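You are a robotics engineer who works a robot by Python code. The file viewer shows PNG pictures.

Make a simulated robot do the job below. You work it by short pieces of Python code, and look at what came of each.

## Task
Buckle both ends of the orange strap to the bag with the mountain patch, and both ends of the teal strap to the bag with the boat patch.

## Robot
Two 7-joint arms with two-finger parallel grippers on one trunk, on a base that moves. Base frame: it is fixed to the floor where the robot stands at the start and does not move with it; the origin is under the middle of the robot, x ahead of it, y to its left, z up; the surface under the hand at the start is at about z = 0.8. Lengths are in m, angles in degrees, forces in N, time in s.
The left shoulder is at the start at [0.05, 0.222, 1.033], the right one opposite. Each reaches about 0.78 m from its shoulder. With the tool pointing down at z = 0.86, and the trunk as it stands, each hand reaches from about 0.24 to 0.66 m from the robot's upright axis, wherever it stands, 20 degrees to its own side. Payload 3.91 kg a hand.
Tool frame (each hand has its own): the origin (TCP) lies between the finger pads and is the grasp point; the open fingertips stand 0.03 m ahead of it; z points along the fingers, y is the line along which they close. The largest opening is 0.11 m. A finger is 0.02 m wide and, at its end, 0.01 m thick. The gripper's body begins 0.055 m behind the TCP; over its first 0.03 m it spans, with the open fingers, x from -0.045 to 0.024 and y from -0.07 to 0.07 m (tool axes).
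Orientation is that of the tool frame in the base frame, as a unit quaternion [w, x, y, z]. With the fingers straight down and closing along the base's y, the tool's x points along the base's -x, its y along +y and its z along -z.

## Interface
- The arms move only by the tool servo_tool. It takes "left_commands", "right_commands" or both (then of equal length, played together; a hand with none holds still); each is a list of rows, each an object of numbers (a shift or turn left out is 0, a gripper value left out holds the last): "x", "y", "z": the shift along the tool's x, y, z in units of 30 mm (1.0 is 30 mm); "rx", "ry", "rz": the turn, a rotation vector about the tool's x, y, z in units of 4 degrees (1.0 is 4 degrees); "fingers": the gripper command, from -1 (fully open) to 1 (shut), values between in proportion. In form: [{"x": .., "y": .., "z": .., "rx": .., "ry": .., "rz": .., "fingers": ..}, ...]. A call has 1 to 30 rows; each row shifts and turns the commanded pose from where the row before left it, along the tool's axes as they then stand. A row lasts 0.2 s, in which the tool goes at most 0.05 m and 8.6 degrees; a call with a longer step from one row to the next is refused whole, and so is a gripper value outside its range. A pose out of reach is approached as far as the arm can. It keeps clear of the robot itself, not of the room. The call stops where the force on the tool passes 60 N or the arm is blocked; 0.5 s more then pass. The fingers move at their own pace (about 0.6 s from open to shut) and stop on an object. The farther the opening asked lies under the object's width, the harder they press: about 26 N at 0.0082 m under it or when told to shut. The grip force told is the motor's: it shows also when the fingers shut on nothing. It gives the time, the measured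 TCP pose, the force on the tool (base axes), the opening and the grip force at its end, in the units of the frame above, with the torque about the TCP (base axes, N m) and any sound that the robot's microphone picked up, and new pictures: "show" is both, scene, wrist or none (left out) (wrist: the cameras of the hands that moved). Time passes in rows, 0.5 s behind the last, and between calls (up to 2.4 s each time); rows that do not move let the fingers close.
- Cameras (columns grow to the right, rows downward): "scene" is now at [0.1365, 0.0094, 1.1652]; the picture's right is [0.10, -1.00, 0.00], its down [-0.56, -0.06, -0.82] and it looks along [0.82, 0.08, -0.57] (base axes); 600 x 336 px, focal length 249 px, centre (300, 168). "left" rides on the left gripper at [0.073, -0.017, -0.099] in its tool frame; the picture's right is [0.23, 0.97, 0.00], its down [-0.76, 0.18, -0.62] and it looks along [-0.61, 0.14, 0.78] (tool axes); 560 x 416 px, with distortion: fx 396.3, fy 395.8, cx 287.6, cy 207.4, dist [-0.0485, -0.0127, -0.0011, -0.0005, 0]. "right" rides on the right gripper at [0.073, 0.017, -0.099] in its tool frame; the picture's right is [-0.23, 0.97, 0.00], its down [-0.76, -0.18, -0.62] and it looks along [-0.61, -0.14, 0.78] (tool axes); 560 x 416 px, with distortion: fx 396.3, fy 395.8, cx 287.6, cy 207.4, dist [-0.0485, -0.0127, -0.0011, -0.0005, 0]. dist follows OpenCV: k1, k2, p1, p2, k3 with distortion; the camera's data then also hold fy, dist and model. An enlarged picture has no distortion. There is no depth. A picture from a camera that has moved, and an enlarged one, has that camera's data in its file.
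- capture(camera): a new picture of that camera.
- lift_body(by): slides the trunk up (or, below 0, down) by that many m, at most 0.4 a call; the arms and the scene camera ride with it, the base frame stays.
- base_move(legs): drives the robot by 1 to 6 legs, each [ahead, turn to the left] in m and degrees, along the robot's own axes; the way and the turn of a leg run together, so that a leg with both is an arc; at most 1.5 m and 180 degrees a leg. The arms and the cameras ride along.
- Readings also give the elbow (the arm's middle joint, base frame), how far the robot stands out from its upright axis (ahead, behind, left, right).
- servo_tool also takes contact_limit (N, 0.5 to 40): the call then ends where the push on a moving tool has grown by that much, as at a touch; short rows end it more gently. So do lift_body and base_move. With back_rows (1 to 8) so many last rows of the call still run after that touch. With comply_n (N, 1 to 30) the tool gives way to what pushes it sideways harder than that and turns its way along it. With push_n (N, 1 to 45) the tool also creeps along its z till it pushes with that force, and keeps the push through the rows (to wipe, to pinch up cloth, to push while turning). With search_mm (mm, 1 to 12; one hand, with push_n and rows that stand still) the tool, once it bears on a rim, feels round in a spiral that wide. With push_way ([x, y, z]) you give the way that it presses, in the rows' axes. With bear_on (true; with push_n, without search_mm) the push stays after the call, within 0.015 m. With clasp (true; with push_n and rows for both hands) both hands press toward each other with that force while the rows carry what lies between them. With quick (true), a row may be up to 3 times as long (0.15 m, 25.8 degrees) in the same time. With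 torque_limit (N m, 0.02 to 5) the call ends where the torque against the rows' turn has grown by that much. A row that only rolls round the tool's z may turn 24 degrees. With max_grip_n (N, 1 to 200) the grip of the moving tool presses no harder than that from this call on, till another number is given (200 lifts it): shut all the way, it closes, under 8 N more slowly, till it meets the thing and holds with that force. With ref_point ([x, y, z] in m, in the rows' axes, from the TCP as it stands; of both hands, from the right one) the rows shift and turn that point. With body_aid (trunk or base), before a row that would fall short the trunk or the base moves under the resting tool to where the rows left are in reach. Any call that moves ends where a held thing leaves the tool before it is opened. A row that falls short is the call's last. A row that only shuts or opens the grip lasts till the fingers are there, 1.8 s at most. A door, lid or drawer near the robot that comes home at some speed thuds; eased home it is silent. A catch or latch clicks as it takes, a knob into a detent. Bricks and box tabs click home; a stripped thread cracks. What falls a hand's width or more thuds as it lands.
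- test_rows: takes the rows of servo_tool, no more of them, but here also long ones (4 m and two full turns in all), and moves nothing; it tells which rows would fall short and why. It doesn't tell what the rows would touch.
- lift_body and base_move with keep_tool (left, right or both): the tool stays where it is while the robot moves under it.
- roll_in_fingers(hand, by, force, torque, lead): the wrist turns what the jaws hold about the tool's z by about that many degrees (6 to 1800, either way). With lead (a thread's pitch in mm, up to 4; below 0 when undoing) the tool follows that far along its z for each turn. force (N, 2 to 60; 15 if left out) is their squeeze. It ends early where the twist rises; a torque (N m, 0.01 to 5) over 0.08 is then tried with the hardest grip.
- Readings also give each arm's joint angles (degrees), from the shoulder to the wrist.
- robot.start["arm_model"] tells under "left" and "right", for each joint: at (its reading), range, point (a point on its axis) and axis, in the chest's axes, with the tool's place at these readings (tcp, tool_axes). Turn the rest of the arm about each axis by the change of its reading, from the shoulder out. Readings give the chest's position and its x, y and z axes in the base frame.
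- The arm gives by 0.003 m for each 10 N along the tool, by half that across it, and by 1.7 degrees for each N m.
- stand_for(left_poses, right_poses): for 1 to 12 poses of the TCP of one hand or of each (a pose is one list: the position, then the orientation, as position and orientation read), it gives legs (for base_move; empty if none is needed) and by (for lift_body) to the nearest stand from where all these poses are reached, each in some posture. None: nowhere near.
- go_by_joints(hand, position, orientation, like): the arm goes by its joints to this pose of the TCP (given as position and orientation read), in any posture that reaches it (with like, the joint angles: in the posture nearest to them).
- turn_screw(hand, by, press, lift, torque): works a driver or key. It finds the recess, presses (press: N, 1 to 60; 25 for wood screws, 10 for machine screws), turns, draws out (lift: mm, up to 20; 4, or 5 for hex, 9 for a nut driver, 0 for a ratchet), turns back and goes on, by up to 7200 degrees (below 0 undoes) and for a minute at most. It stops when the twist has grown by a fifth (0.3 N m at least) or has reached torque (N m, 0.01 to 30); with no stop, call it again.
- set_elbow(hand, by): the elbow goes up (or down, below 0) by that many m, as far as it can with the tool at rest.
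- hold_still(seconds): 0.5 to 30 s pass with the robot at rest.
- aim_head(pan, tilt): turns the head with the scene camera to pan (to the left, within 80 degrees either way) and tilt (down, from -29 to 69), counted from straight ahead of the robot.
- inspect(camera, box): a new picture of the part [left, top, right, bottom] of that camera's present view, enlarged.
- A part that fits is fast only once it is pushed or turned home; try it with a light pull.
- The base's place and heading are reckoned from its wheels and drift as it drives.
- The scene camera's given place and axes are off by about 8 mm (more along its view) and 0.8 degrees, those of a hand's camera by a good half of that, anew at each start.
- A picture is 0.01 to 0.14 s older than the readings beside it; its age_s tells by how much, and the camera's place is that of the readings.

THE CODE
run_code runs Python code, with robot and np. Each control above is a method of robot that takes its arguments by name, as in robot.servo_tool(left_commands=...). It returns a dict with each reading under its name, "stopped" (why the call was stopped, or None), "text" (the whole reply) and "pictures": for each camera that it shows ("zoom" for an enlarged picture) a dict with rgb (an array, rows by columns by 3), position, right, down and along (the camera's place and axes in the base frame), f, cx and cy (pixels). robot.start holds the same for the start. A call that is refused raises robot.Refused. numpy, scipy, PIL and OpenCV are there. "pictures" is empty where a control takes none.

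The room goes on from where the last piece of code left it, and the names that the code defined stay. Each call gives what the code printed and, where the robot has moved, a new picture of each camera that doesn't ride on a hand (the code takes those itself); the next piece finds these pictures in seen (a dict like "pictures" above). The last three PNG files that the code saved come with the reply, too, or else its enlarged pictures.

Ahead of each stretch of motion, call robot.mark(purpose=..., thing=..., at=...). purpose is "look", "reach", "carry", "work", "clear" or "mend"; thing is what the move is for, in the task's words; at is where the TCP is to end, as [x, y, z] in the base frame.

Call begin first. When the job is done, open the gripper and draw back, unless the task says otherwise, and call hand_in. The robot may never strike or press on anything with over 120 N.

Request:
begin()

```text
The code runs in /workdir/runs/start0.
time_s: 0.0
left_position: [0.3728, 0.3426, 1.1528]
left_orientation: [0.0, 0.0, 1.0, 0.0]
left_wrist_force: [-1.1, 0.8, 0.4]
left_torque: [0.02, -0.04, -0.03]
left_width: 0.1101
left_grip_force: 0.0
left_joint angles: [-11.5, 136.4, 33.4, 83.5, 135.4, -106.4, 19.5]
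left_elbow: [0.112, 0.4177, 1.2479]
right_position: [0.393, -0.0924, 1.0942]
right_orientation: [-0.001, 0.0, 1.0, 0.0]
right_wrist_force: [0.4, -0.4, -0.9]
right_torque: [-0.01, 0.0, 0.03]
right_width: 0.1102
right_grip_force: 0.0
right_joint angles: [114.6, 25.7, -74.1, 89.8, -65.6, 115.2, -107.2]
right_elbow: [0.2989, -0.3351, 1.1524]
trunk travel left (down, up): [-0.275, 0.207]
robot x, y, heading: [-0.0024, 0.0021, -0.0]
stands out: [0.437, 0.293, 0.491, 0.402]
chest position: [-0.001, 0.0005, 1.0336]
chest axes: [[1.0, 0.0, 0.0], [0.0, 1.0, 0.0], [0.0, 0.0, 1.0]]
head pan, tilt: [5.6, 34.5]
at 0 s; pictures: scene
```

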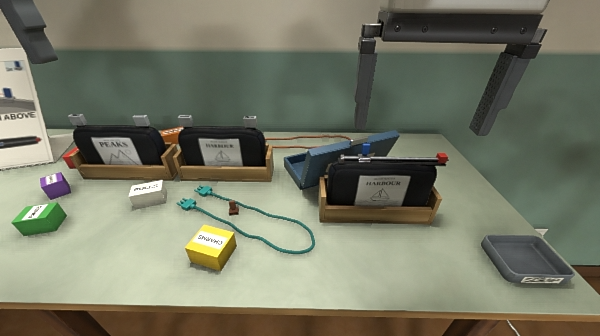

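```python
from PIL import Image
print(robot.start.keys())
print(robot.start['text'] if 'text' in robot.start else '')
print(robot.start['arm_model'])
s=robot.start['pictures']['scene']
print({k:v for k,v in s.items() if k!='rgb'})
r=robot.inspect(camera='scene',box=[50,100,200,184])
r=robot.inspect(camera='scene',box=[160,100,310,184])
r=robot.inspect(camera='scene',box=[300,120,460,230])
```

```text
dict_keys(['stopped', 'text', 'time_s', 'left_position', 'left_orientation', 'left_wrist_force', 'left_torque', 'left_width', 'left_grip_force', 'left_joint angles', 'left_elbow', 'right_position', 'right_orientation', 'right_wrist_force', 'right_torque', 'right_width', 'right_grip_force', 'right_joint angles', 'right_elbow', 'trunk travel left (down, up)', 'robot x, y, heading', 'stands out', 'chest position', 'chest axes', 'head pan, tilt', 'pictures', 'arm_model'])
time_s: 0.0
left_position: [0.3728, 0.3426, 1.1528]
left_orientation: [0.0, 0.0, 1.0, 0.0]
left_wrist_force: [-1.1, 0.8, 0.4]
left_torque: [0.02, -0.04, -0.03]
left_width: 0.1101
left_grip_force: 0.0
left_joint angles: [-11.5, 136.4, 33.4, 83.5, 135.4, -106.4, 19.5]
left_elbow: [0.112, 0.4177, 1.2479]
right_position: [0.393, -0.0924, 1.0942]
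right_orientation: [-0.001, 0.0, 1.0, 0.0]
right_wrist_force: [0.4, -0.4, -0.9]
right_torque: [-0.01, 0.0, 0.03]
right_width: 0.1102
right_grip_force: 0.0
right_joint angles: [114.6, 25.7, -74.1, 89.8, -65.6, 115.2, -107.2]
right_elbow: [0.2989, -0.3351, 1.1524]
trunk travel left (down, up): [-0.275, 0.207]
robot x, y, heading: [-0.0024, 0.0021, -0.0]
stands out: [0.437, 0.293, 0.491, 0.402]
chest position: [-0.001, 0.0005, 1.0336]
chest axes: [[1.0, 0.0, 0.0], [0.0, 1.0, 0.0], [0.0, 0.0, 1.0]]
head pan, tilt: [5.6, 34.5]
{'left': {'at': [-11.54, 136.43, 33.41, 83.54, 135.36, -106.45, 19.46], 'range': [[-66.0, 170.0], [-23.0, 147.0], [-147.0, 147.0], [2.0, 144.0], [-164.0, 164.0], [-115.0, 115.0], [-172.0, 172.0]], 'point': [[0.05, 0.1578, 0.0], [0.05, 0.2222, 0.0], [0.0629, 0.2838, 0.0634], [0.111, 0.4194, 0.2154], [0.1952, 0.4046, 0.2551], [0.3724, 0.3422, 0.3106], [0.3724, 0.3421, 0.2556]], 'axis': [[0.0, -1.0, 0.0], [0.9798, 0.0, -0.2], [-0.1449, -0.6893, -0.7099], [0.4244, 0.6048, -0.6739], [-0.9045, 0.3188, -0.2834], [-0.3325, -0.9431, 0.0001], [-0.0002, 0.0001, 1.0]], 'slides': [False, False, False, False, False, False, False], 'tcp': [0.3724, 0.3421, 0.1206], 'tool_axes': [[-1.0, -0.0008, -0.0002], [-0.0008, 1.0, -0.0001], [0.0002, -0.0001, -1.0]]}, 'right': {'at': [114.64, 25.7, -74.05, 89.76, -65.57, 115.16, -107.16], 'range': [[-66.0, 170.0], [-23.0, 147.0], [-147.0, 147.0], [2.0, 144.0], [-164.0, 164.0], [-115.0, 115.0], [-172.0, 172.0]], 'point': [[0.05, -0.1578, 0.0], [0.05, -0.2222, 0.0], [0.1231, -0.261, 0.0335], [0.299, -0.334, 0.1203], [0.3401, -0.263, 0.1669], [0.3925, -0.0937, 0.2502], [0.3925, -0.0937, 0.1952]], 'axis': [[0.0, -1.0, 0.0], [0.4169, 0.0, -0.9089], [0.819, -0.4336, 0.3757], [-0.5092, -0.2476, 0.8243], [0.2678, 0.8646, 0.4252], [-0.9553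, 0.2957, 0.0005], [-0.0005, 0.0001, -1.0]], 'slides': [False, False, False, False, False, False, False], 'tcp': [0.3924, -0.0937, 0.0602], 'tool_axes': [[-1.0, 0.0007, 0.0005], [0.0007, 1.0, 0.0001], [-0.0005, 0.0001, -1.0]]}}
{'position': array([0.1365, 0.0094, 1.1652]), 'right': array([ 0.0974, -0.9952,  0.    ]), 'down': array([-0.5638, -0.0552, -0.824 ]), 'along': array([ 0.8201,  0.0803, -0.5665]), 'f': 248.7, 'cx': 300.0, 'cy': 168.0, 'age_s': 0.071}
at 0 s; pictures: 002_zoom.png, 003_zoom.png, 004_zoom.png
```

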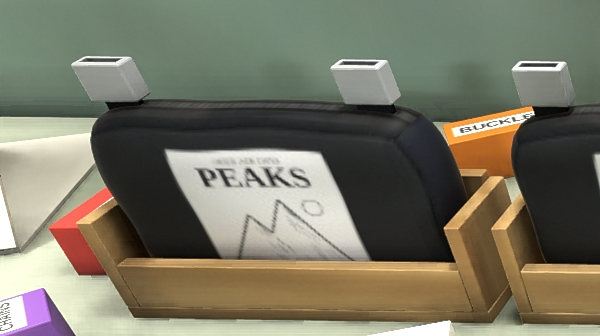

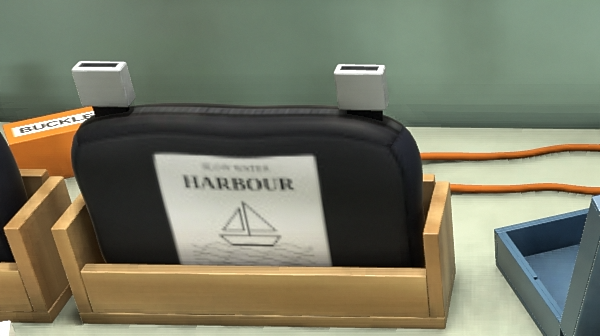

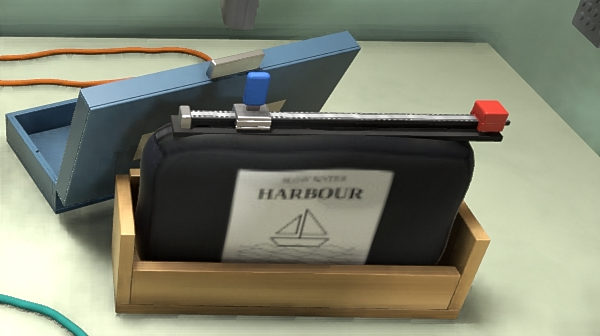

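```python
def save(p,name,scale=1):
    im=Image.fromarray(np.asarray(p['rgb']).astype('uint8'))
    if scale!=1: im=im.resize((int(im.width*scale),int(im.height*scale)),Image.LANCZOS)
    im.save(name)
PICS={}
r=robot.inspect(camera='scene',box=[165,175,245,220]); PICS['teal0']=r['pictures']['zoom']; save(PICS['teal0'],'a.png')
print({k:v for k,v in PICS['teal0'].items() if k!='rgb'})
for h in ['left','right']:
    r=robot.capture(camera=h); PICS[h+'0']=r['pictures'][h]; save(PICS[h+'0'],h+'.png',2)
    print({k:v for k,v in PICS[h+'0'].items() if k!='rgb'})
```

```text
{'position': array([0.1365, 0.0094, 1.1652]), 'right': array([ 0.0974, -0.9952,  0.    ]), 'down': array([-0.5638, -0.0552, -0.824 ]), 'along': array([ 0.8201,  0.0803, -0.5665]), 'f': 1856.8, 'cx': 1009.3, 'cy': -52.3, 'age_s': 0.071}
{'position': array([0.2964, 0.324 , 1.253 ]), 'right': array([-2.290e-01,  9.735e-01, -2.000e-04]), 'down': array([0.7608, 0.1791, 0.6238]), 'along': array([ 0.6073,  0.1427, -0.7815]), 'f': 396.3, 'cx': 287.6, 'cy': 207.4, 'fy': 395.8, 'dist': array([-0.0485, -0.0127, -0.0011, -0.0005,  0.    ]), 'model': 'radial', 'age_s': 0.064}
{'position': array([ 0.3187, -0.0749,  1.1925]), 'right': array([2.292e-01, 9.734e-01, 5.000e-04]), 'down': array([ 0.7606, -0.1793,  0.6239]), 'along': array([ 0.6074, -0.1425, -0.7815]), 'f': 396.3, 'cx': 287.6, 'cy': 207.4, 'fy': 395.8, 'dist': array([-0.0485, -0.0127, -0.0011, -0.0005,  0.    ]), 'model': 'radial', 'age_s': 0.079}
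at 0 s; pictures: a.png, left.png, right.png
```

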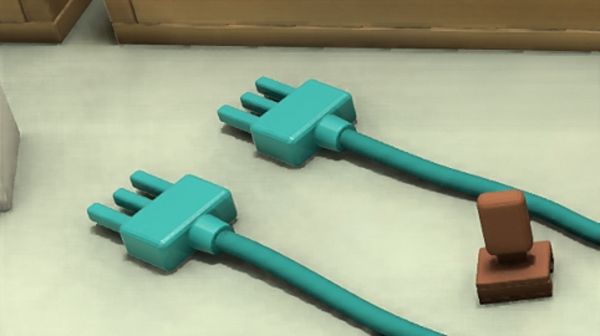

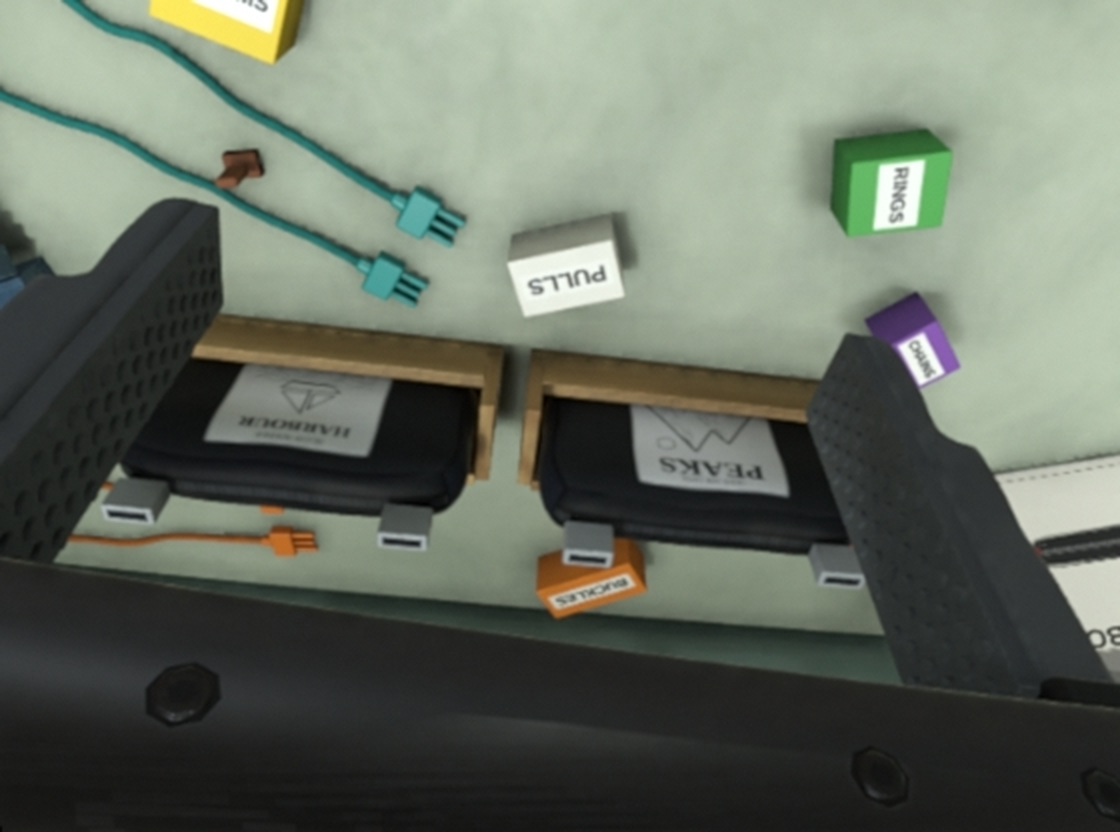

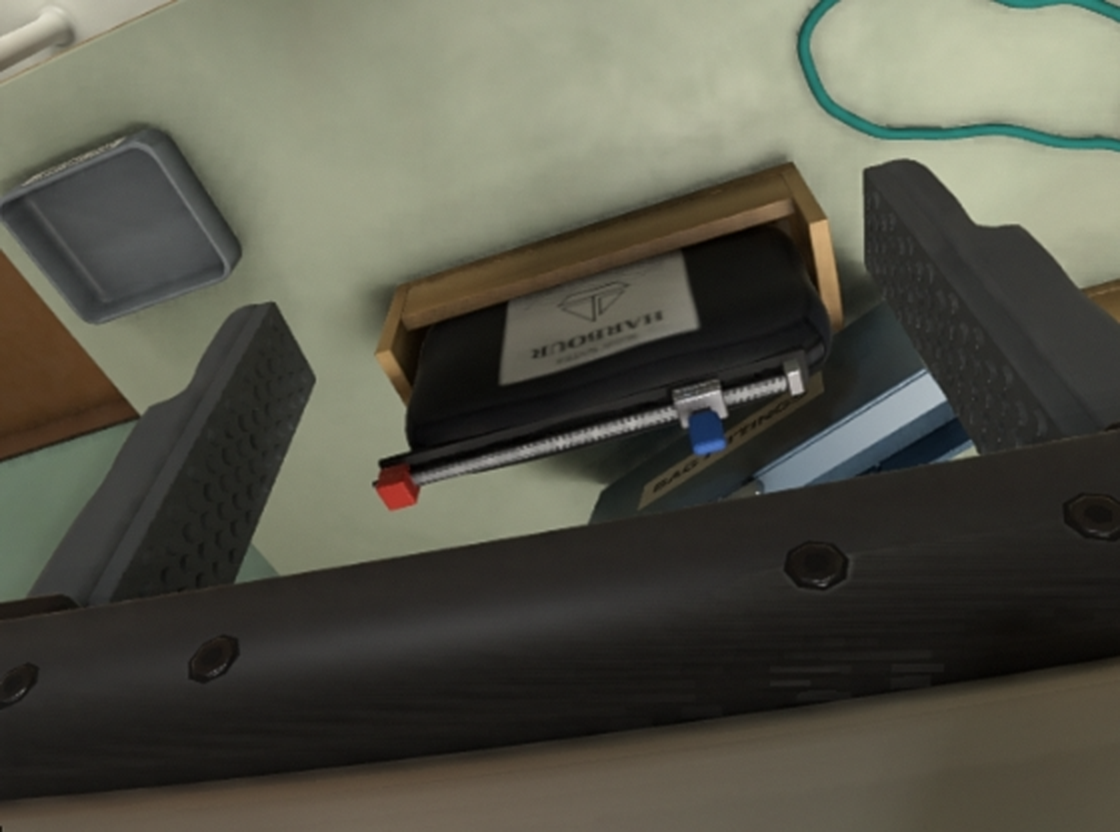

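```python
def zoom(cam,box,name,key=None):
    r=robot.inspect(camera=cam,box=box); p=r['pictures']['zoom']; save(p,name); PICS[key or name]=p
    print(name,p['rgb'].shape,{k:(np.round(v,4) if k!='model' else v) for k,v in p.items() if k!='rgb'})
    return p
zoom('left',[165,85,255,160],'L_teal.png')
zoom('left',[30,225,170,300],'L_or.png')
zoom('left',[175,235,320,300],'L_sock.png')
```

```text
L_teal.png (414, 560, 3) {'position': array([0.2964, 0.324 , 1.253 ]), 'right': array([-2.290e-01,  9.735e-01, -2.000e-04]), 'down': array([0.7608, 0.1791, 0.6238]), 'along': array([ 0.6073,  0.1427, -0.7815]), 'f': np.float64(2154.2), 'cx': np.float64(704.8), 'cy': np.float64(671.5), 'age_s': np.float64(0.064)}
L_or.png (414, 560, 3) {'position': array([0.2964, 0.324 , 1.253 ]), 'right': array([-2.290e-01,  9.735e-01, -2.000e-04]), 'down': array([0.7608, 0.1791, 0.6238]), 'along': array([ 0.6073,  0.1427, -0.7815]), 'f': np.float64(1512.3), 'cx': np.float64(1010.6), 'cy': np.float64(-9.6), 'age_s': np.float64(0.064)}
L_sock.png (414, 560, 3) {'position': array([0.2964, 0.324 , 1.253 ]), 'right': array([-2.290e-01,  9.735e-01, -2.000e-04]), 'down': array([0.7608, 0.1791, 0.6238]), 'along': array([ 0.6073,  0.1427, -0.7815]), 'f': np.float64(1521.2), 'cx': np.float64(435.0), 'cy': np.float64(-25.8), 'age_s': np.float64(0.064)}
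at 0 s; pictures: L_teal.png, L_or.png, L_sock.png
```

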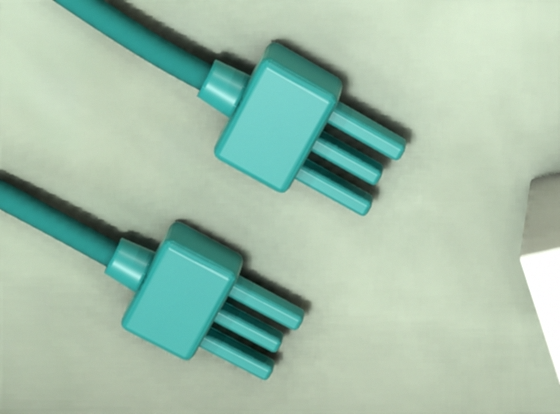

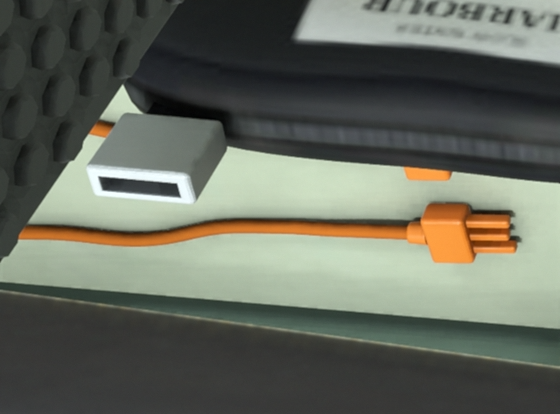

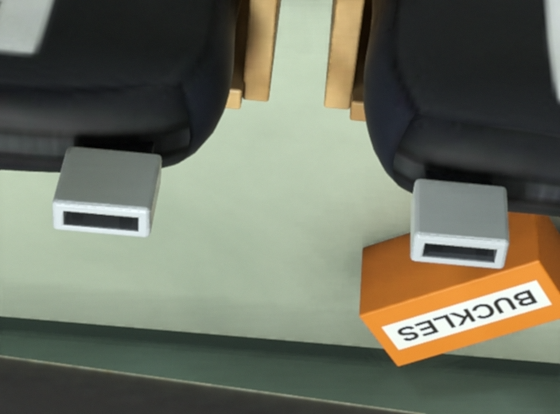

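```python
import cv2
from scipy.spatial.transform import Rotation as Rot
np.set_printoptions(precision=4,suppress=True,linewidth=150)
def ray(p,u,v):
    if 'dist' in p:
        K=np.array([[p['f'],0,p['cx']],[0,p['fy'],p['cy']],[0,0,1]])
        x,y=cv2.undistortPoints(np.array([[[u,v]]],float),K,np.array(p['dist'])).ravel()
    else:
        x,y=(u-p['cx'])/p['f'],(v-p['cy'])/p['f']
    d=np.array(p['along'])+x*np.array(p['right'])+y*np.array(p['down'])
    return np.array(p['position'],float),d/np.linalg.norm(d)
def onz(p,u,v,z):
    o,d=ray(p,u,v); return o+d*(z-o[2])/d[2]
def tri(*obs):
    A=np.zeros((3,3));b=np.zeros(3);R=[]
    for p,u,v in obs:
        o,d=ray(p,u,v);M=np.eye(3)-np.outer(d,d);A+=M;b+=M@o;R.append((o,M))
    X=np.linalg.solve(A,b)
    return X,[round(float(np.linalg.norm(M@(X-o))),4) for o,M in R]
def proj(p,X):
    X=np.atleast_2d(X)-np.array(p['position'])
    x=X@np.array(p['right']);y=X@np.array(p['down']);z=X@np.array(p['along'])
    x=x/z;y=y/z
    if 'dist' in p:
        k1,k2,p1,p2,k3=p['dist'];r2=x*x+y*y;f=1+k1*r2+k2*r2*r2
        x,y=x*f+2*p1*x*y+p2*(r2+2*x*x),y*f+p1*(r2+2*y*y)+2*p2*x*y
        return np.c_[p['f']*x+p['cx'],p['fy']*y+p['cy']]
    return np.c_[p['f']*x+p['cx'],p['f']*y+p['cy']]
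zoom('scene',[120,103,205,150],'S_s23.png')
zoom('scene',[50,103,135,150],'S_s1.png')
zoom('scene',[215,103,300,150],'S_s4.png')
```

```text
S_s23.png (336, 600, 3) {'position': array([0.1365, 0.0094, 1.1652]), 'right': array([ 0.0974, -0.9952,  0.    ]), 'down': array([-0.5638, -0.0552, -0.824 ]), 'along': array([ 0.8201,  0.0803, -0.5665]), 'f': np.float64(1755.3), 'cx': np.float64(1270.6), 'cy': np.float64(460.9), 'age_s': np.float64(0.071)}
S_s1.png (336, 600, 3) {'position': array([0.1365, 0.0094, 1.1652]), 'right': array([ 0.0974, -0.9952,  0.    ]), 'down': array([-0.5638, -0.0552, -0.824 ]), 'along': array([ 0.8201,  0.0803, -0.5665]), 'f': np.float64(1755.3), 'cx': np.float64(1764.7), 'cy': np.float64(460.9), 'age_s': np.float64(0.071)}
S_s4.png (336, 600, 3) {'position': array([0.1365, 0.0094, 1.1652]), 'right': array([ 0.0974, -0.9952,  0.    ]), 'down': array([-0.5638, -0.0552, -0.824 ]), 'along': array([ 0.8201,  0.0803, -0.5665]), 'f': np.float64(1755.3), 'cx': np.float64(600.0), 'cy': np.float64(460.9), 'age_s': np.float64(0.071)}
at 0 s; pictures: S_s23.png, S_s1.png, S_s4.png
```

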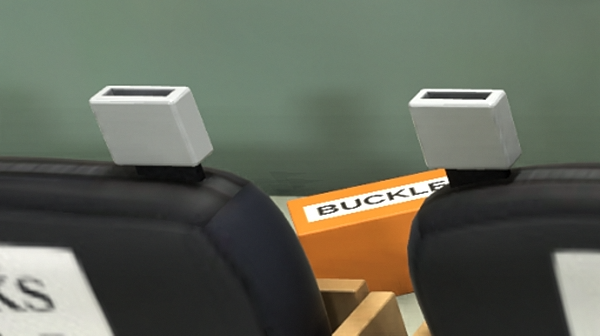

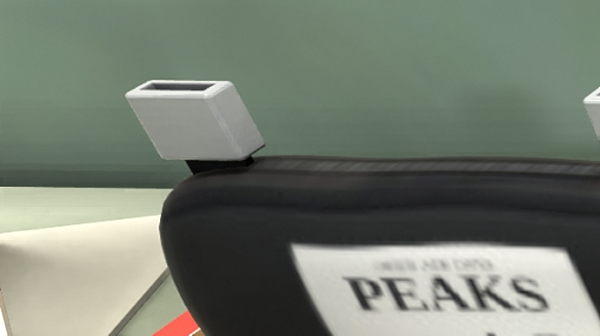

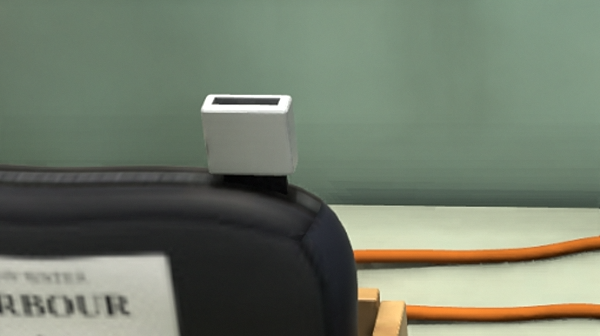

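```python
zoom('left',[385,250,465,310],'L_s1.png')
zoom('scene',[0,40,110,180],'S_card.png')
zoom('scene',[255,115,405,199],'S_or.png')
```

```text
L_s1.png (414, 560, 3) {'position': array([0.2964, 0.324 , 1.253 ]), 'right': array([-0.229 ,  0.9735, -0.0002]), 'down': array([0.7608, 0.1791, 0.6238]), 'along': array([ 0.6073,  0.1427, -0.7815]), 'f': np.float64(2661.1), 'cx': np.float64(-653.6), 'cy': np.float64(-288.1), 'age_s': np.float64(0.064)}
S_card.png (336, 600, 3) {'position': array([0.1365, 0.0094, 1.1652]), 'right': array([ 0.0974, -0.9952,  0.    ]), 'down': array([-0.5638, -0.0552, -0.824 ]), 'along': array([ 0.8201,  0.0803, -0.5665]), 'f': np.float64(596.8), 'cx': np.float64(720.0), 'cy': np.float64(307.2), 'age_s': np.float64(0.071)}
S_or.png (336, 600, 3) {'position': array([0.1365, 0.0094, 1.1652]), 'right': array([ 0.0974, -0.9952,  0.    ]), 'down': array([-0.5638, -0.0552, -0.824 ]), 'along': array([ 0.8201,  0.0803, -0.5665]), 'f': np.float64(994.7), 'cx': np.float64(180.0), 'cy': np.float64(212.0), 'age_s': np.float64(0.071)}
at 0 s; pictures: L_s1.png, S_card.png, S_or.png
```

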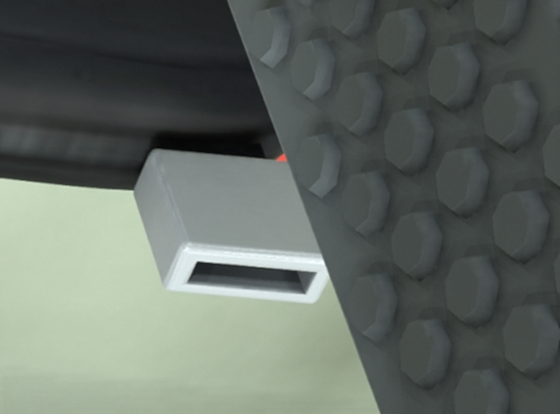

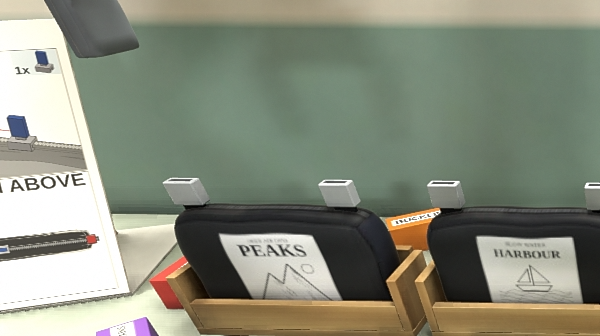

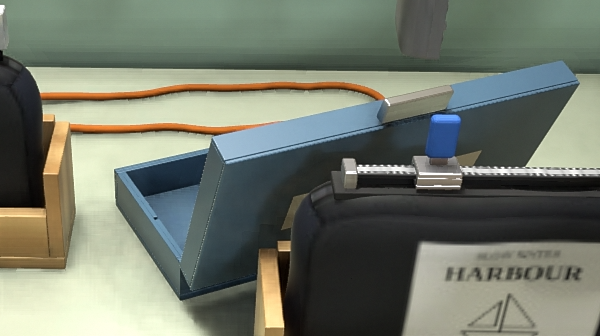

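```python
P=PICS
S=robot.start['pictures']['scene'];L0=P['left0'];R0=P['right0']
print('s1',tri((P['S_s1.png'],178,86),(P['L_s1.png'],252,278)))
print('s2',tri((P['S_s23.png'],139,93),(P['L_sock.png'],459,253)))
print('s3',tri((P['S_s23.png'],456,96),(P['L_sock.png'],101,221)))
print('s4',tri((P['S_s4.png'],246,101),(P['L_or.png'],140,186)))
print('teal A top',tri((P['teal0'],177,207),(P['L_teal.png'],272,124)))
print('teal B top',tri((P['teal0'],301,109),(P['L_teal.png'],177,298)))
print('teal A mid tip',tri((P['teal0'],116,195),(P['L_teal.png'],378,175)))
print('teal B mid tip',tri((P['teal0'],243,98),(P['L_teal.png'],278,344)))
for z in [.8,.81,.815]:
    print(z)
    print(' A top corners',[onz(P['L_teal.png'],*c,z) for c in [(263,57),(333,97),(286,193),(214,153)]])
    print(' A scene',onz(P['teal0'],177,207,z),onz(P['L_teal.png'],272,124,z))
    print(' orange',onz(P['L_or.png'],450,241,z),onz(P['L_or.png'],430,178,z))
```

```text
s1 (array([0.6189, 0.5662, 0.9467]), [0.0032, 0.0032])
s2 (array([0.6246, 0.4121, 0.9511]), [0.0061, 0.0061])
s3 (array([0.6293, 0.3092, 0.9541]), [0.0076, 0.0076])
s4 (array([0.6383, 0.1646, 0.9564]), [0.009, 0.009])
teal A top (array([0.5087, 0.2803, 0.8081]), [0.0055, 0.0055])
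teal B top (array([0.5561, 0.2639, 0.8075]), [0.0063, 0.0063])
teal A mid tip (array([0.5178, 0.3044, 0.8027]), [0.0058, 0.0058])
teal B mid tip (array([0.5657, 0.2876, 0.8024]), [0.0066, 0.0066])
0.8
 A top corners [array([0.5029, 0.273 , 0.8   ]), array([0.5086, 0.2891, 0.8   ]), array([0.5341, 0.2815, 0.8   ]), array([0.528 , 0.2646, 0.8   ])]
 A scene [0.5103 0.2873 0.8   ] [0.5181 0.2766 0.8   ]
 orange [0.8431 0.1981 0.8   ] [0.8044 0.1896 0.8   ]
0.81
 A top corners [array([0.4983, 0.2741, 0.81  ]), array([0.5039, 0.2898, 0.81  ]), array([0.5289, 0.2824, 0.81  ]), array([0.5229, 0.2659, 0.81  ])]
 A scene [0.5001 0.2797 0.81  ] [0.5132 0.2776 0.81  ]
 orange [0.831  0.2009 0.81  ] [0.7932 0.1926 0.81  ]
0.815
 A top corners [array([0.496 , 0.2747, 0.815 ]), array([0.5015, 0.2902, 0.815 ]), array([0.5263, 0.2829, 0.815 ]), array([0.5204, 0.2665, 0.815 ])]
 A scene [0.495  0.2759 0.815 ] [0.5107 0.2781 0.815 ]
 orange [0.825  0.2022 0.815 ] [0.7876 0.1941 0.815 ]
at 0 s; pictures: none, as the robot has not moved
```

```python
print('edge',[onz(S,u,v,0.8) for u,v in [(0,302),(300,306),(595,311)]])
print('wall S',[onz(S,u,v,0.8) for u,v in [(60,129),(280,132),(440,134)]])
print('wall L',[onz(L0,u/2,v/2,0.8) for u,v in [(70,566),(300,586),(600,612),(880,635)]])
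print('orange cord',[onz(P['S_or.png'],u,v,0.803) for u,v in [(45,96),(200,87),(330,85),(380,97),(75,129),(200,129),(280,124)]])
print('teal cord',[onz(S,u,v,0.803) for u,v in [(197,207),(225,222),(262,239),(295,252),(313,240),(300,223),(260,211),(213,194)]])
print('buckles box',[onz(L0,u/2,v/2,0.83) for u,v in [(538,595),(558,616),(646,590),(628,570)]])
zoom('scene',[0,270,200,336],'e1.png');zoom('scene',[400,270,600,336],'e2.png')
save(S,'S.png',2)
```

```text
edge [array([0.2806, 0.4615, 0.8   ]), array([0.3175, 0.0271, 0.8   ]), array([ 0.3512, -0.388 ,  0.8   ])]
wall S [array([0.8168, 0.8858, 0.8   ]), array([0.8664, 0.1469, 0.8   ]), array([ 0.9026, -0.3707,  0.8   ])]
wall L [array([0.9197, 0.0088, 0.8   ]), array([0.8957, 0.2123, 0.8   ]), array([0.8688, 0.482 , 0.8   ]), array([0.8444, 0.7523, 0.8   ])]
orange cord [array([0.8084, 0.1802, 0.803 ]), array([0.8351, 0.062 , 0.803 ]), array([ 0.8485, -0.0399,  0.803 ]), array([ 0.832 , -0.0778,  0.803 ]), array([0.76  , 0.1476, 0.803 ]), array([0.7689, 0.0566, 0.803 ]), array([ 0.7821, -0.0015,  0.803 ])]
teal cord [array([0.4964, 0.2613, 0.803 ]), array([0.4612, 0.1884, 0.803 ]), array([0.4276, 0.1073, 0.803 ]), array([0.4056, 0.0444, 0.803 ]), array([0.4343, 0.0149, 0.803 ]), array([0.4729, 0.0423, 0.803 ]), array([0.4977, 0.1273, 0.803 ]), array([0.54 , 0.244, 0.803])]
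buckles box [array([0.8206, 0.4152, 0.83  ]), array([0.8446, 0.4377, 0.83  ]), array([0.7936, 0.5015, 0.83  ]), array([0.7725, 0.48  , 0.83  ])]
e1.png (336, 600, 3) {'position': array([0.1365, 0.0094, 1.1652]), 'right': array([ 0.0974, -0.9952,  0.    ]), 'down': array([-0.5638, -0.0552, -0.824 ]), 'along': array([ 0.8201,  0.0803, -0.5665]), 'f': np.float64(746.0), 'cx': np.float64(900.0), 'cy': np.float64(-168.0), 'age_s': np.float64(0.071)}
e2.png (336, 600, 3) {'position': array([0.1365, 0.0094, 1.1652]), 'right': array([ 0.0974, -0.9952,  0.    ]), 'down': array([-0.5638, -0.0552, -0.824 ]), 'along': array([ 0.8201,  0.0803, -0.5665]), 'f': np.float64(746.0), 'cx': np.float64(-300.0), 'cy': np.float64(-168.0), 'age_s': np.float64(0.071)}
at 0 s; pictures: e1.png, e2.png, S.png
```

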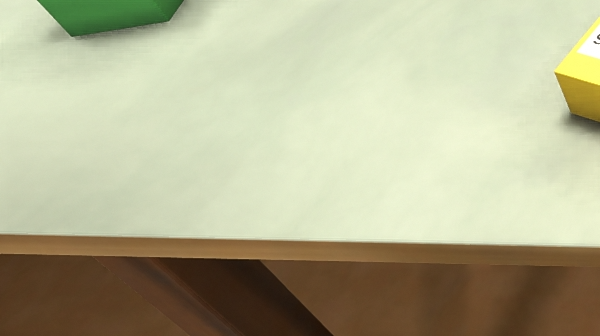

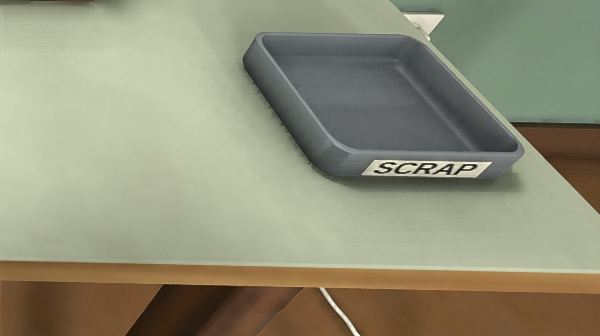

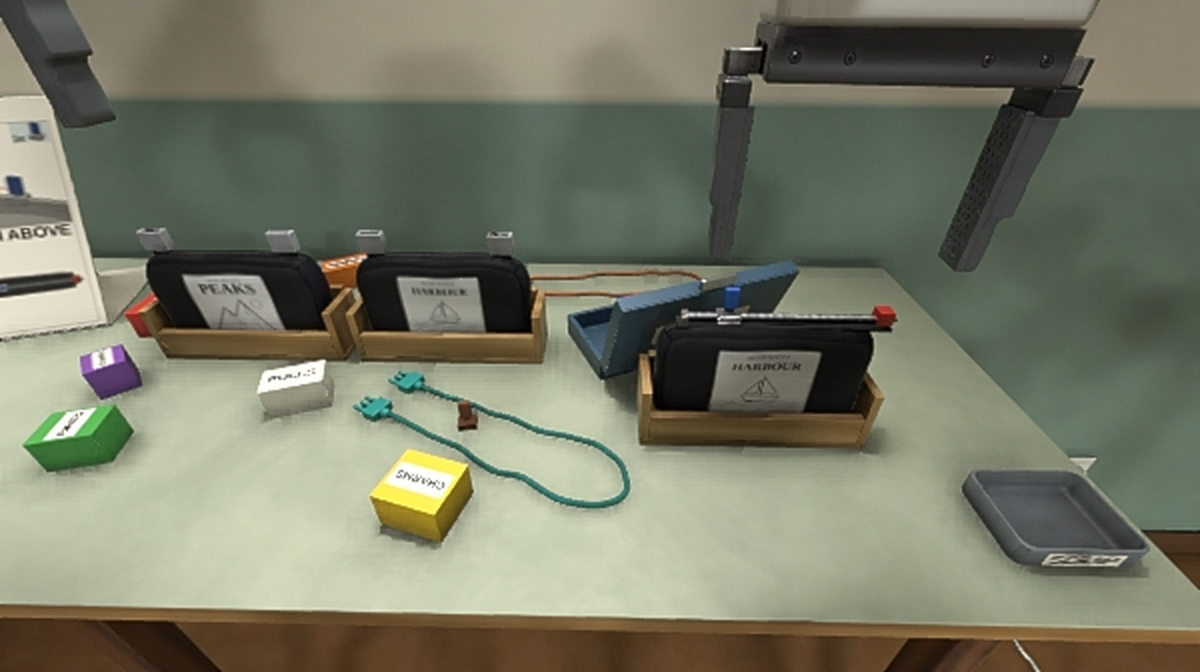

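```python
def frame(p,n,a):
    """tool axes for plug frame p (prongs), n (flat normal), tilt a; camera on the +n side"""
    p=np.array(p,float);p/=np.linalg.norm(p);n=np.array(n,float);n-=p*(n@p);n/=np.linalg.norm(n)
    a=np.radians(a);z=np.sin(a)*p-np.cos(a)*n;x=np.cos(a)*p+np.sin(a)*n
    return np.c_[x,np.cross(z,x),z]
def quat(R):
    q=Rot.from_matrix(R).as_quat();return [float(q[3]),float(q[0]),float(q[1]),float(q[2])]
def mat(q): return Rot.from_quat([q[1],q[2],q[3],q[0]]).as_matrix()
def pose(t,R): return [float(v) for v in t]+quat(R)
print('orange prong dir',onz(P['L_or.png'],515,231,0.807)-onz(P['L_or.png'],412,231,0.807))
print('wall foot',onz(S,590,278,0))
Rg=frame([-0.2,1,0],[0,0,1],40);Ri=frame([0,0,-1],[-1,-.08,0],40)
gC=np.array([0.825,0.2,0.807])-0.03*Rg[:,2]
ps=[pose(gC,Rg),pose(np.array([0.62,0.566,0.965])-0.03*Ri[:,2],Ri),pose(np.array([0.625,0.412,0.965])-0.03*Ri[:,2],Ri)]
for k in ['left_poses','right_poses']:
    for q in (ps[:1],ps):
        print(k,robot.stand_for(**{k:q})['text'])
robot.mark(purpose='look',thing='room under the table',at=robot.start['left_position'])
r=robot.aim_head(pan=15,tilt=66);P['down']=r['pictures']['scene'];save(P['down'],'down.png',2)
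print(r['text'])
```

```text
orange prong dir [-0.0102  0.0434  0.    ]
wall foot [ 0.993  -1.3731  0.    ]
left_poses legs: [[0.0, 26.6], [0.1677, 0.0], [0.0, -116.6]]
by: -0.2
left_poses legs: None
by: None
right_poses legs: [[0.0, -26.6], [0.1677, 0.0], [0.0, 116.6]]
by: -0.1
right_poses legs: [[0.075, 0.0], [0.0, 90.0]]
by: -0.1
time_s: 1.4
left_position: [0.3728, 0.3426, 1.1528]
left_orientation: [0.0, 0.0, 1.0, 0.0]
left_wrist_force: [-0.5, 0.3, 0.0]
left_torque: [0.03, -0.02, 0.0]
left_width: 0.1101
left_grip_force: 0.0
left_joint angles: [-11.5, 136.4, 33.4, 83.5, 135.4, -106.4, 19.5]
left_elbow: [0.112, 0.4177, 1.2479]
right_position: [0.393, -0.0924, 1.0942]
right_orientation: [-0.001, 0.0, 1.0, 0.0]
right_wrist_force: [0.5, 1.1, -0.1]
right_torque: [-0.01, 0.02, 0.04]
right_width: 0.1102
right_grip_force: 0.0
right_joint angles: [114.6, 25.7, -74.1, 89.8, -65.6, 115.2, -107.2]
right_elbow: [0.2989, -0.3351, 1.1524]
trunk travel left (down, up): [-0.275, 0.207]
robot x, y, heading: [-0.0024, 0.0021, -0.0]
stands out: [0.437, 0.293, 0.491, 0.402]
chest position: [-0.001, 0.0005, 1.0336]
chest axes: [[1.0, 0.0, 0.0], [0.0, 1.0, 0.0], [0.0, 0.0, 1.0]]
head pan, tilt: [14.9, 66.1]
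at 1 s; pictures: scene, down.png
```

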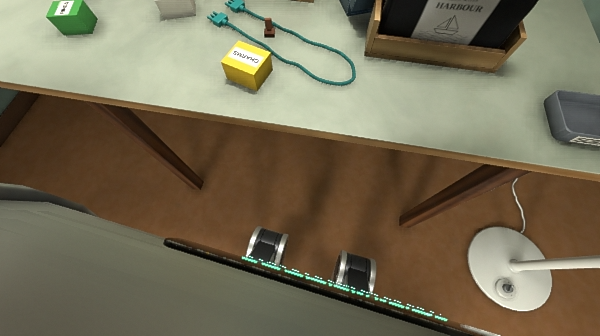

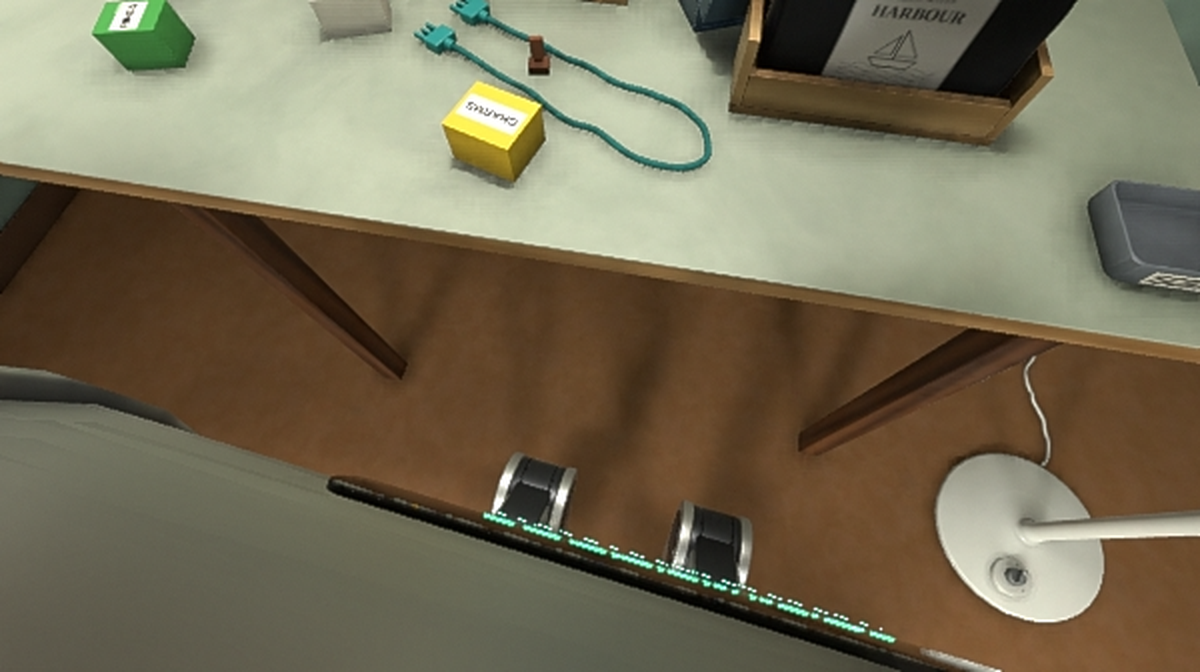

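```python
D=P['down'];print({k:v for k,v in D.items() if k!='rgb'})
print('legs',onz(D,200,187,0),onz(D,402,224,0),'lamp',onz(D,510,268,0.02),onz(D,470,250,0.02))
for z in [0.05,0.1,0.15,0.2]: print('wheels',z,onz(D,270,230,z),onz(D,357,254,z))
print('edge',[onz(D,u/2,v/2,0.8) for u,v in [(0,162),(600,256),(1190,347)]])
print('left wall',onz(D,38,95,0),onz(D,0,146,0))
for z in [1.0,1.05,1.1]:print('chest',z,onz(D,330/2,482/2,z),onz(D,700/2,580/2,z))
zoom('scene',[200,200,420,324],'w.png')
```

```text
{'position': array([0.1014, 0.0164, 1.1198]), 'right': array([ 0.2579, -0.9662,  0.    ]), 'down': array([-0.8831, -0.2357, -0.4056]), 'along': array([ 0.3919,  0.1046, -0.914 ]), 'f': 248.7, 'cx': 300.0, 'cy': 168.0, 'age_s': 0.074}
legs [0.363  0.5794 0.    ] [ 0.4343 -0.3676  0.    ] lamp [ 0.3614 -0.8066  0.02  ] [ 0.3922 -0.6486  0.02  ]
wheels 0.05 [0.2496 0.1875 0.05  ] [ 0.2492 -0.1849  0.05  ]
wheels 0.1 [0.2427 0.1795 0.1   ] [ 0.2423 -0.1755  0.1   ]
wheels 0.15 [0.2358 0.1715 0.15  ] [ 0.2354 -0.1661  0.15  ]
wheels 0.2 [0.2288 0.1635 0.2   ] [ 0.2285 -0.1567  0.2   ]
edge [array([0.2628, 0.5766, 0.8   ]), array([0.3026, 0.0701, 0.8   ]), array([ 0.3364, -0.3463,  0.8   ])]
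left wall [0.6359 1.695  0.    ] [0.3041 1.6627 0.    ]
chest 1.0 [0.1006 0.0813 1.    ] [ 0.1025 -0.0057  1.    ]
chest 1.05 [0.1009 0.0542 1.05  ] [0.1021 0.0035 1.05  ]
chest 1.1 [0.1013 0.0271 1.1   ] [0.1016 0.0127 1.1   ]
w.png (336, 600, 3) {'position': array([0.1014, 0.0164, 1.1198]), 'right': array([ 0.2579, -0.9662,  0.    ]), 'down': array([-0.8831, -0.2357, -0.4056]), 'along': array([ 0.3919,  0.1046, -0.914 ]), 'f': np.float64(673.8), 'cx': np.float64(272.9), 'cy': np.float64(-86.7), 'age_s': np.float64(0.074)}
at 1 s; pictures: w.png
```

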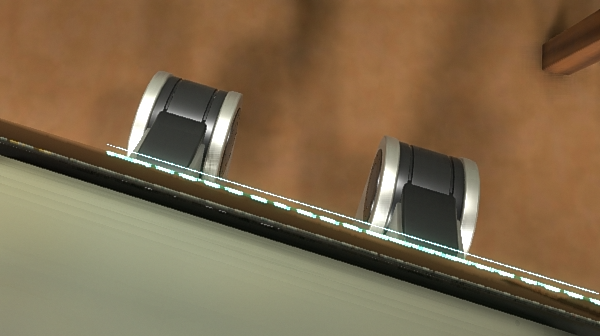

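```python
from scipy.optimize import least_squares
AM=robot.start['arm_model']
def fk(h,q,pts=False):
    m=AM[h];R=np.eye(3);t=np.zeros(3);J=[]
    for i in range(7):
        ax=np.array(m['axis'][i]);ax=ax/np.linalg.norm(ax);pt=np.array(m['point'][i])
        J.append(R@pt+t)
        Ri=Rot.from_rotvec(ax*np.radians(q[i]-m['at'][i])).as_matrix()
        t=R@(pt-Ri@pt)+t;R=R@Ri
    T=R@np.array(m['tcp'])+t;RT=R@np.array(m['tool_axes']).T
    return (T,RT,J) if pts else (T,RT)
def Rz(d): return Rot.from_euler('z',d,degrees=True).as_matrix()
def ik(h,t,R,base,q0,w=0.002):
    bx,by,th,cz=base;B=Rz(th);tl=B.T@(np.array(t)-[bx,by,cz]);Rl=B.T@R
    rg=np.array(AM[h]['range']);q0=np.clip(q0,rg[:,0]+3.1,rg[:,1]-3.1)
    def f(q):
        T,RT=fk(h,q);return np.r_[(T-tl)*10,Rot.from_matrix(RT@Rl.T).as_rotvec(),w*np.radians(q-q0)]
    s=least_squares(f,q0,bounds=(rg[:,0]+3,rg[:,1]-3),max_nfev=60,x_scale=50)
    T,RT,J=fk(h,s.x,True)
    return s.x,np.linalg.norm(s.fun[:6]),[B@j+[bx,by,cz] for j in J]
def keyposes(a):
    out={}
    nn=[-1,-.08,0]
    for k,(c,p) in dict(C=([0.83,0.2,0.808],[-.23,1,0]),D=([0.78,0.19,0.808],[-.23,1,0]),A=([0.513,0.278,0.808],[.3,.95,0]),B=([0.558,0.262,0.808],[.3,.95,0])).items():
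        R=frame(p,[0,0,1],a);out[k]=(np.array(c)-0.03*R[:,2],R)
    for k,c in dict(s1=[0.62,0.566,0.965],s2=[0.628,0.412,0.965],s3=[0.634,0.309,0.965],s4=[0.645,0.165,0.965]).items():
        R=frame([0,0,-1],nn,a);out[k]=(np.array(c)-0.03*R[:,2],R)
    return out
q0=np.array(AM['right']['at'])
for base in [(0.10,0.08,60,1.034),(0.10,0.08,45,1.034),(0.08,0.08,70,1.034)]:
  for a in [35]:
    K=keyposes(a);print(base,a)
    q=q0
    for k in ['C','D','s2','s1','A','B','s3','s4']:
        q1,e,J=ik('right',*K[k],base,q)
        if e<0.01:q=q1
        print('  ',k,np.round(q1),round(e,3),'elbow',J[3],'wrist',J[5])
```

```text
(0.1, 0.08, 60, 1.034) 35
   C [ 82.  78. -90.  51. -52.  73. -78.] 0.0 elbow [ 0.6066 -0.0602  1.0227] wrist [0.8583 0.077  0.9882]
   D [ 82.  89. -91.  72. -55.  66. -69.] 0.0 elbow [ 0.5875 -0.1143  1.0301] wrist [0.8083 0.067  0.9882]
   s2 [ 113.   35. -110.   99. -122.  104.  -68.] 0.0 elbow [0.5704 0.1387 1.1288] wrist [0.4484 0.3976 1.0912]
   s1 [ 103.    4. -109.   45. -123.   92.  -86.] 0.0 elbow [0.4643 0.264  1.0972] wrist [0.4404 0.5516 1.0912]
   A [  68.   86.  -78.  141. -121.   60.   49.] 0.078 elbow [ 0.5928 -0.1018  1.0225] wrist [0.4881 0.1656 0.9926]
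   B [ 104.   95. -115.  139. -121.   55.   41.] 0.0 elbow [ 0.574  -0.1397  1.0245] wrist [0.52   0.1416 0.9882]
   s3 [ 125.   52. -119.  122. -120.  106.  -64.] 0.0 elbow [0.594  0.0467 1.1404] wrist [0.4544 0.2946 1.0912]
   s4 [ 156.   80. -141.  141. -121.  112.  -77.] 0.114 elbow [ 0.5894 -0.0978  1.0881] wrist [0.4768 0.1677 1.1037]
(0.1, 0.08, 45, 1.034) 35
   C [ 81.  45. -77.  26. -64.  81. -82.] 0.0 elbow [ 0.5889 -0.0254  1.0047] wrist [0.8583 0.077  0.9882]
   D [ 77.  62. -78.  59. -64.  72. -67.] 0.0 elbow [ 0.5811 -0.1105  1.003 ] wrist [0.8083 0.067  0.9882]
   s2 [ 110.   13. -107.   82. -122.   96.  -74.] 0.0 elbow [0.5233 0.1214 1.1291] wrist [0.4484 0.3976 1.0912]
   s1 [  96.  -20.  -90.   21. -141.   78.  -99.] 0.149 elbow [0.3992 0.2354 1.0621] wrist [0.4399 0.5202 1.0857]
   A [  82.   62.  -92.  132. -125.   62.   51.] 0.0 elbow [ 0.5822 -0.1094  1.0124] wrist [0.475  0.1576 0.9882]
   B [  83.   68.  -92.  127. -119.   56.   40.] 0.0 elbow [ 0.5734 -0.1406  1.0174] wrist [0.52   0.1416 0.9882]
   s3 [ 114.   32. -107.  108. -123.  102.  -69.] 0.0 elbow [0.5641 0.031  1.1335] wrist [0.4544 0.2946 1.0912]
   s4 [ 120.   61. -109.  134. -127.  104.  -74.] 0.0 elbow [ 0.5712 -0.1174  1.1087] wrist [0.4654 0.1506 1.0912]
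(0.08, 0.08, 70, 1.034) 35
   C [  88.   89. -100.   46.  -46.   75.  -85.] 0.0 elbow [ 0.5931 -0.0294  1.0296] wrist [0.8583 0.077  0.9882]
   D [ 87. 102. -97.  69. -52.  69. -75.] 0.0 elbow [ 0.5695 -0.0887  1.0337] wrist [0.8083 0.067  0.9882]
   s2 [ 117.   53. -113.  107. -125.  107.  -69.] 0.0 elbow [0.5783 0.141  1.1158] wrist [0.4484 0.3976 1.0912]
   s1 [ 107.   24. -111.   62. -124.   96.  -80.] 0.0 elbow [0.4959 0.2688 1.1078] wrist [0.4404 0.5516 1.0912]
   A [  64.  107.  -79.  141. -111.   47.   38.] 0.149 elbow [ 0.5573 -0.106   1.0676] wrist [0.5037 0.168  0.9941]
   B [ 119.  120. -122.  140. -117.   64.   23.] 0.0 elbow [ 0.5176 -0.1457  0.9599] wrist [0.52   0.1416 0.9882]
   s3 [ 139.   69. -132.  128. -125.  109.  -68.] 0.0 elbow [0.5925 0.0423 1.1161] wrist [0.4544 0.2946 1.0912]
   s4 [  77.  105.  -57.  141. -120.  112.  -87.] 0.185 elbow [ 0.5614 -0.1011  1.0581] wrist [0.4881 0.1725 1.1143]
at 1 s; pictures: none, as the robot has not moved
```

```python
print('blue pull',tri((S,366,144),(R0,707/2,445/2)))
print('red stop',tri((S,442,155),(R0,395/2,490/2)))
print('lid bottom',onz(P['S_or.png'],181,299,0.8),'box far-left corner',onz(P['S_or.png'],115,205,0.8))
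for z in [0.88,0.9,0.92]: print('lid',z,onz(P['S_or.png'],222,160,z),onz(P['S_or.png'],578,82,z),onz(P['S_or.png'],450,88,z))
print('latch',tri((P['S_or.png'],385,103),(R0,755/2,485/2)))
for base in [(0.10,0.12,48,1.08),(0.09,0.12,52,1.08),(0.09,0.10,52,1.08)]:
  for a in [35]:
    K=keyposes(a);print(base,a)
    q=q0
    for k in ['C','s1','D','s2','B','s4','A','s3']:
        q1,e,J=ik('right',*K[k],base,q)
        if e<0.01:q=q1
        print('  ',k,np.round(q1),round(e,3),'elbow',J[3],'sh',J[1])
```

```text
blue pull (array([ 0.5361, -0.0703,  0.9488]), [0.0005, 0.0005])
red stop (array([ 0.5518, -0.2149,  0.9248]), [0.0015, 0.0015])
lid bottom [0.5774 0.052  0.8   ] box far-left corner [0.6691 0.1043 0.8   ]
lid 0.88 [0.6017 0.0318 0.88  ] [ 0.7163 -0.1837  0.88  ] [ 0.7003 -0.1031  0.88  ]
lid 0.9 [0.569  0.0303 0.9   ] [ 0.6756 -0.1702  0.9   ] [ 0.6608 -0.0952  0.9   ]
lid 0.92 [0.5364 0.0287 0.92  ] [ 0.635  -0.1566  0.92  ] [ 0.6212 -0.0873  0.92  ]
latch (array([ 0.5849, -0.0508,  0.9278]), [0.0012, 0.0012])
(0.1, 0.12, 48, 1.08) 35
   C [ 74.  57. -79.  34. -58.  76. -85.] 0.0 elbow [ 0.5914 -0.0236  1.0332] sh [0.2986 0.0085 1.08  ]
   s1 [  97.   -7. -104.   42. -130.   88.  -86.] 0.0 elbow [0.4503 0.2636 1.1089] sh [0.2986 0.0085 1.08  ]
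   D [ 74.  71. -86.  63. -55.  65. -75.] 0.0 elbow [ 0.577  -0.0943  1.0501] sh [0.2986 0.0085 1.08  ]
   s2 [ 108.   24. -110.   97. -126.   99.  -65.] 0.0 elbow [0.5557 0.138  1.158 ] sh [0.2986 0.0085 1.08  ]
   B [  87.   80. -108.  132. -129.   46.   42.] 0.0 elbow [ 0.5614 -0.1322  1.0697] sh [0.2986 0.0085 1.08  ]
   s4 [  84.   74.  -78.  141. -138.  111.  -81.] 0.076 elbow [ 0.5738 -0.1064  1.073 ] sh [0.2986 0.0085 1.08  ]
   A [  84.   73. -107.  138. -138.   53.   56.] 0.0 elbow [ 0.575  -0.1025  1.0637] sh [0.2986 0.0085 1.08  ]
   s3 [ 120.   39. -123.  120. -123.   96.  -58.] 0.0 elbow [0.5711 0.0512 1.1934] sh [0.2986 0.0085 1.08  ]
(0.09, 0.12, 52, 1.08) 35
   C [ 72.  62. -79.  33. -55.  77. -87.] 0.0 elbow [ 0.5886 -0.0143  1.0359] sh [0.2959 0.0226 1.08  ]
   s1 [  97.    1. -103.   50. -131.   91.  -83.] 0.0 elbow [0.4667 0.2649 1.1128] sh [0.2959 0.0226 1.08  ]
   D [ 75.  77. -90.  62. -51.  65. -78.] 0.0 elbow [ 0.573  -0.0854  1.0573] sh [0.2959 0.0226 1.08  ]
   s2 [ 106.   31. -108.  101. -129.  102.  -67.] 0.0 elbow [0.563  0.1382 1.1453] sh [0.2959 0.0226 1.08  ]
   B [  92.   87. -114.  133. -128.   44.   40.] 0.0 elbow [ 0.5505 -0.1326  1.0731] sh [0.2959 0.0226 1.08  ]
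   s4 [  82.   81.  -76.  141. -136.  110.  -83.] 0.113 elbow [ 0.5651 -0.1058  1.0763] sh [0.2959 0.0226 1.08  ]
   A [  90.   80. -114.  139. -138.   50.   55.] 0.0 elbow [ 0.5661 -0.1033  1.0715] sh [0.2959 0.0226 1.08  ]
   s3 [ 120.   47. -123.  123. -126.   99.  -60.] 0.0 elbow [0.5759 0.0481 1.1796] sh [0.2959 0.0226 1.08  ]
(0.09, 0.1, 52, 1.08) 35
   C [ 73.  59. -78.  31. -57.  77. -86.] 0.0 elbow [ 0.5898 -0.0188  1.0337] sh [0.2959 0.0026 1.08  ]
   s1 [  99.   -6. -113.   37. -121.   84.  -86.] 0.0 elbow [0.4344 0.2641 1.1171] sh [0.2959 0.0026 1.08  ]
   D [  83.   74. -101.   61.  -48.   62.  -78.] 0.0 elbow [ 0.5788 -0.0907  1.0644] sh [0.2959 0.0026 1.08  ]
   s2 [ 111.   26. -116.   95. -123.   95.  -64.] 0.0 elbow [0.5455 0.1378 1.1714] sh [0.2959 0.0026 1.08  ]
   B [  94.   82. -116.  131. -129.   45.   44.] 0.0 elbow [ 0.5629 -0.1302  1.0754] sh [0.2959 0.0026 1.08  ]
   s4 [  88.   78.  -83.  141. -139.  109.  -80.] 0.044 elbow [ 0.5713 -0.1119  1.0789] sh [0.2959 0.0026 1.08  ]
   A [  91.   75. -114.  137. -137.   51.   58.] 0.0 elbow [ 0.5763 -0.0989  1.0736] sh [0.2959 0.0026 1.08  ]
   s3 [ 120.   43. -123.  119. -124.   97.  -59.] 0.0 elbow [0.5711 0.048  1.1857] sh [0.2959 0.0026 1.08  ]
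at 1 s; pictures: none, as the robot has not moved
```

```python
robot.mark(purpose='reach',thing='orange strap',at=[0.423,0.35,1.164])
r=robot.lift_body(by=0.07);print(r['stopped'],r['chest position'],r['right_position'])
r=robot.base_move(legs=[[0.03,52],[0.12,-2]]);print(r['text'])
P['down2']=r['pictures']['scene'];save(P['down2'],'down.png',2)
r2=robot.capture(camera='right');P['r1']=r2['pictures']['right'];save(P['r1'],'right.png',2)
```

```text
None [0.0007, 0.0003, 1.1035] [0.393, -0.0939, 1.162]
time_s: 6.8
left_position: [0.0768, 0.6106, 1.2238]
left_orientation: [0.0, -0.423, 0.906, 0.0]
left_wrist_force: [0.6, 0.6, 0.3]
left_torque: [0.01, 0.01, -0.01]
left_width: 0.1101
left_grip_force: 0.0
left_joint angles: [-11.7, 136.4, 33.6, 83.5, 135.3, -106.5, 19.5]
left_elbow: [-0.1507, 0.4593, 1.3169]
right_position: [0.4245, 0.3452, 1.1626]
right_orientation: [0.0, -0.422, 0.906, 0.001]
right_wrist_force: [-0.5, -0.6, -0.6]
right_torque: [0.03, 0.01, 0.01]
right_width: 0.1102
right_grip_force: 0.1
right_joint angles: [114.6, 25.6, -74.0, 89.8, -65.6, 115.2, -107.1]
right_elbow: [0.548, 0.1207, 1.2244]
trunk travel left (down, up): [-0.345, 0.137]
robot x, y, heading: [0.101, 0.1064, 50.2]
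stands out: [0.437, 0.293, 0.491, 0.401]
chest position: [0.1004, 0.1053, 1.1022]
chest axes: [[0.6429, 0.766, 0.0003], [-0.766, 0.6429, 0.0], [-0.0002, -0.0003, 1.0]]
head pan, tilt: [14.9, 66.1]
at 7 s; pictures: scene, down.png, right.png
```

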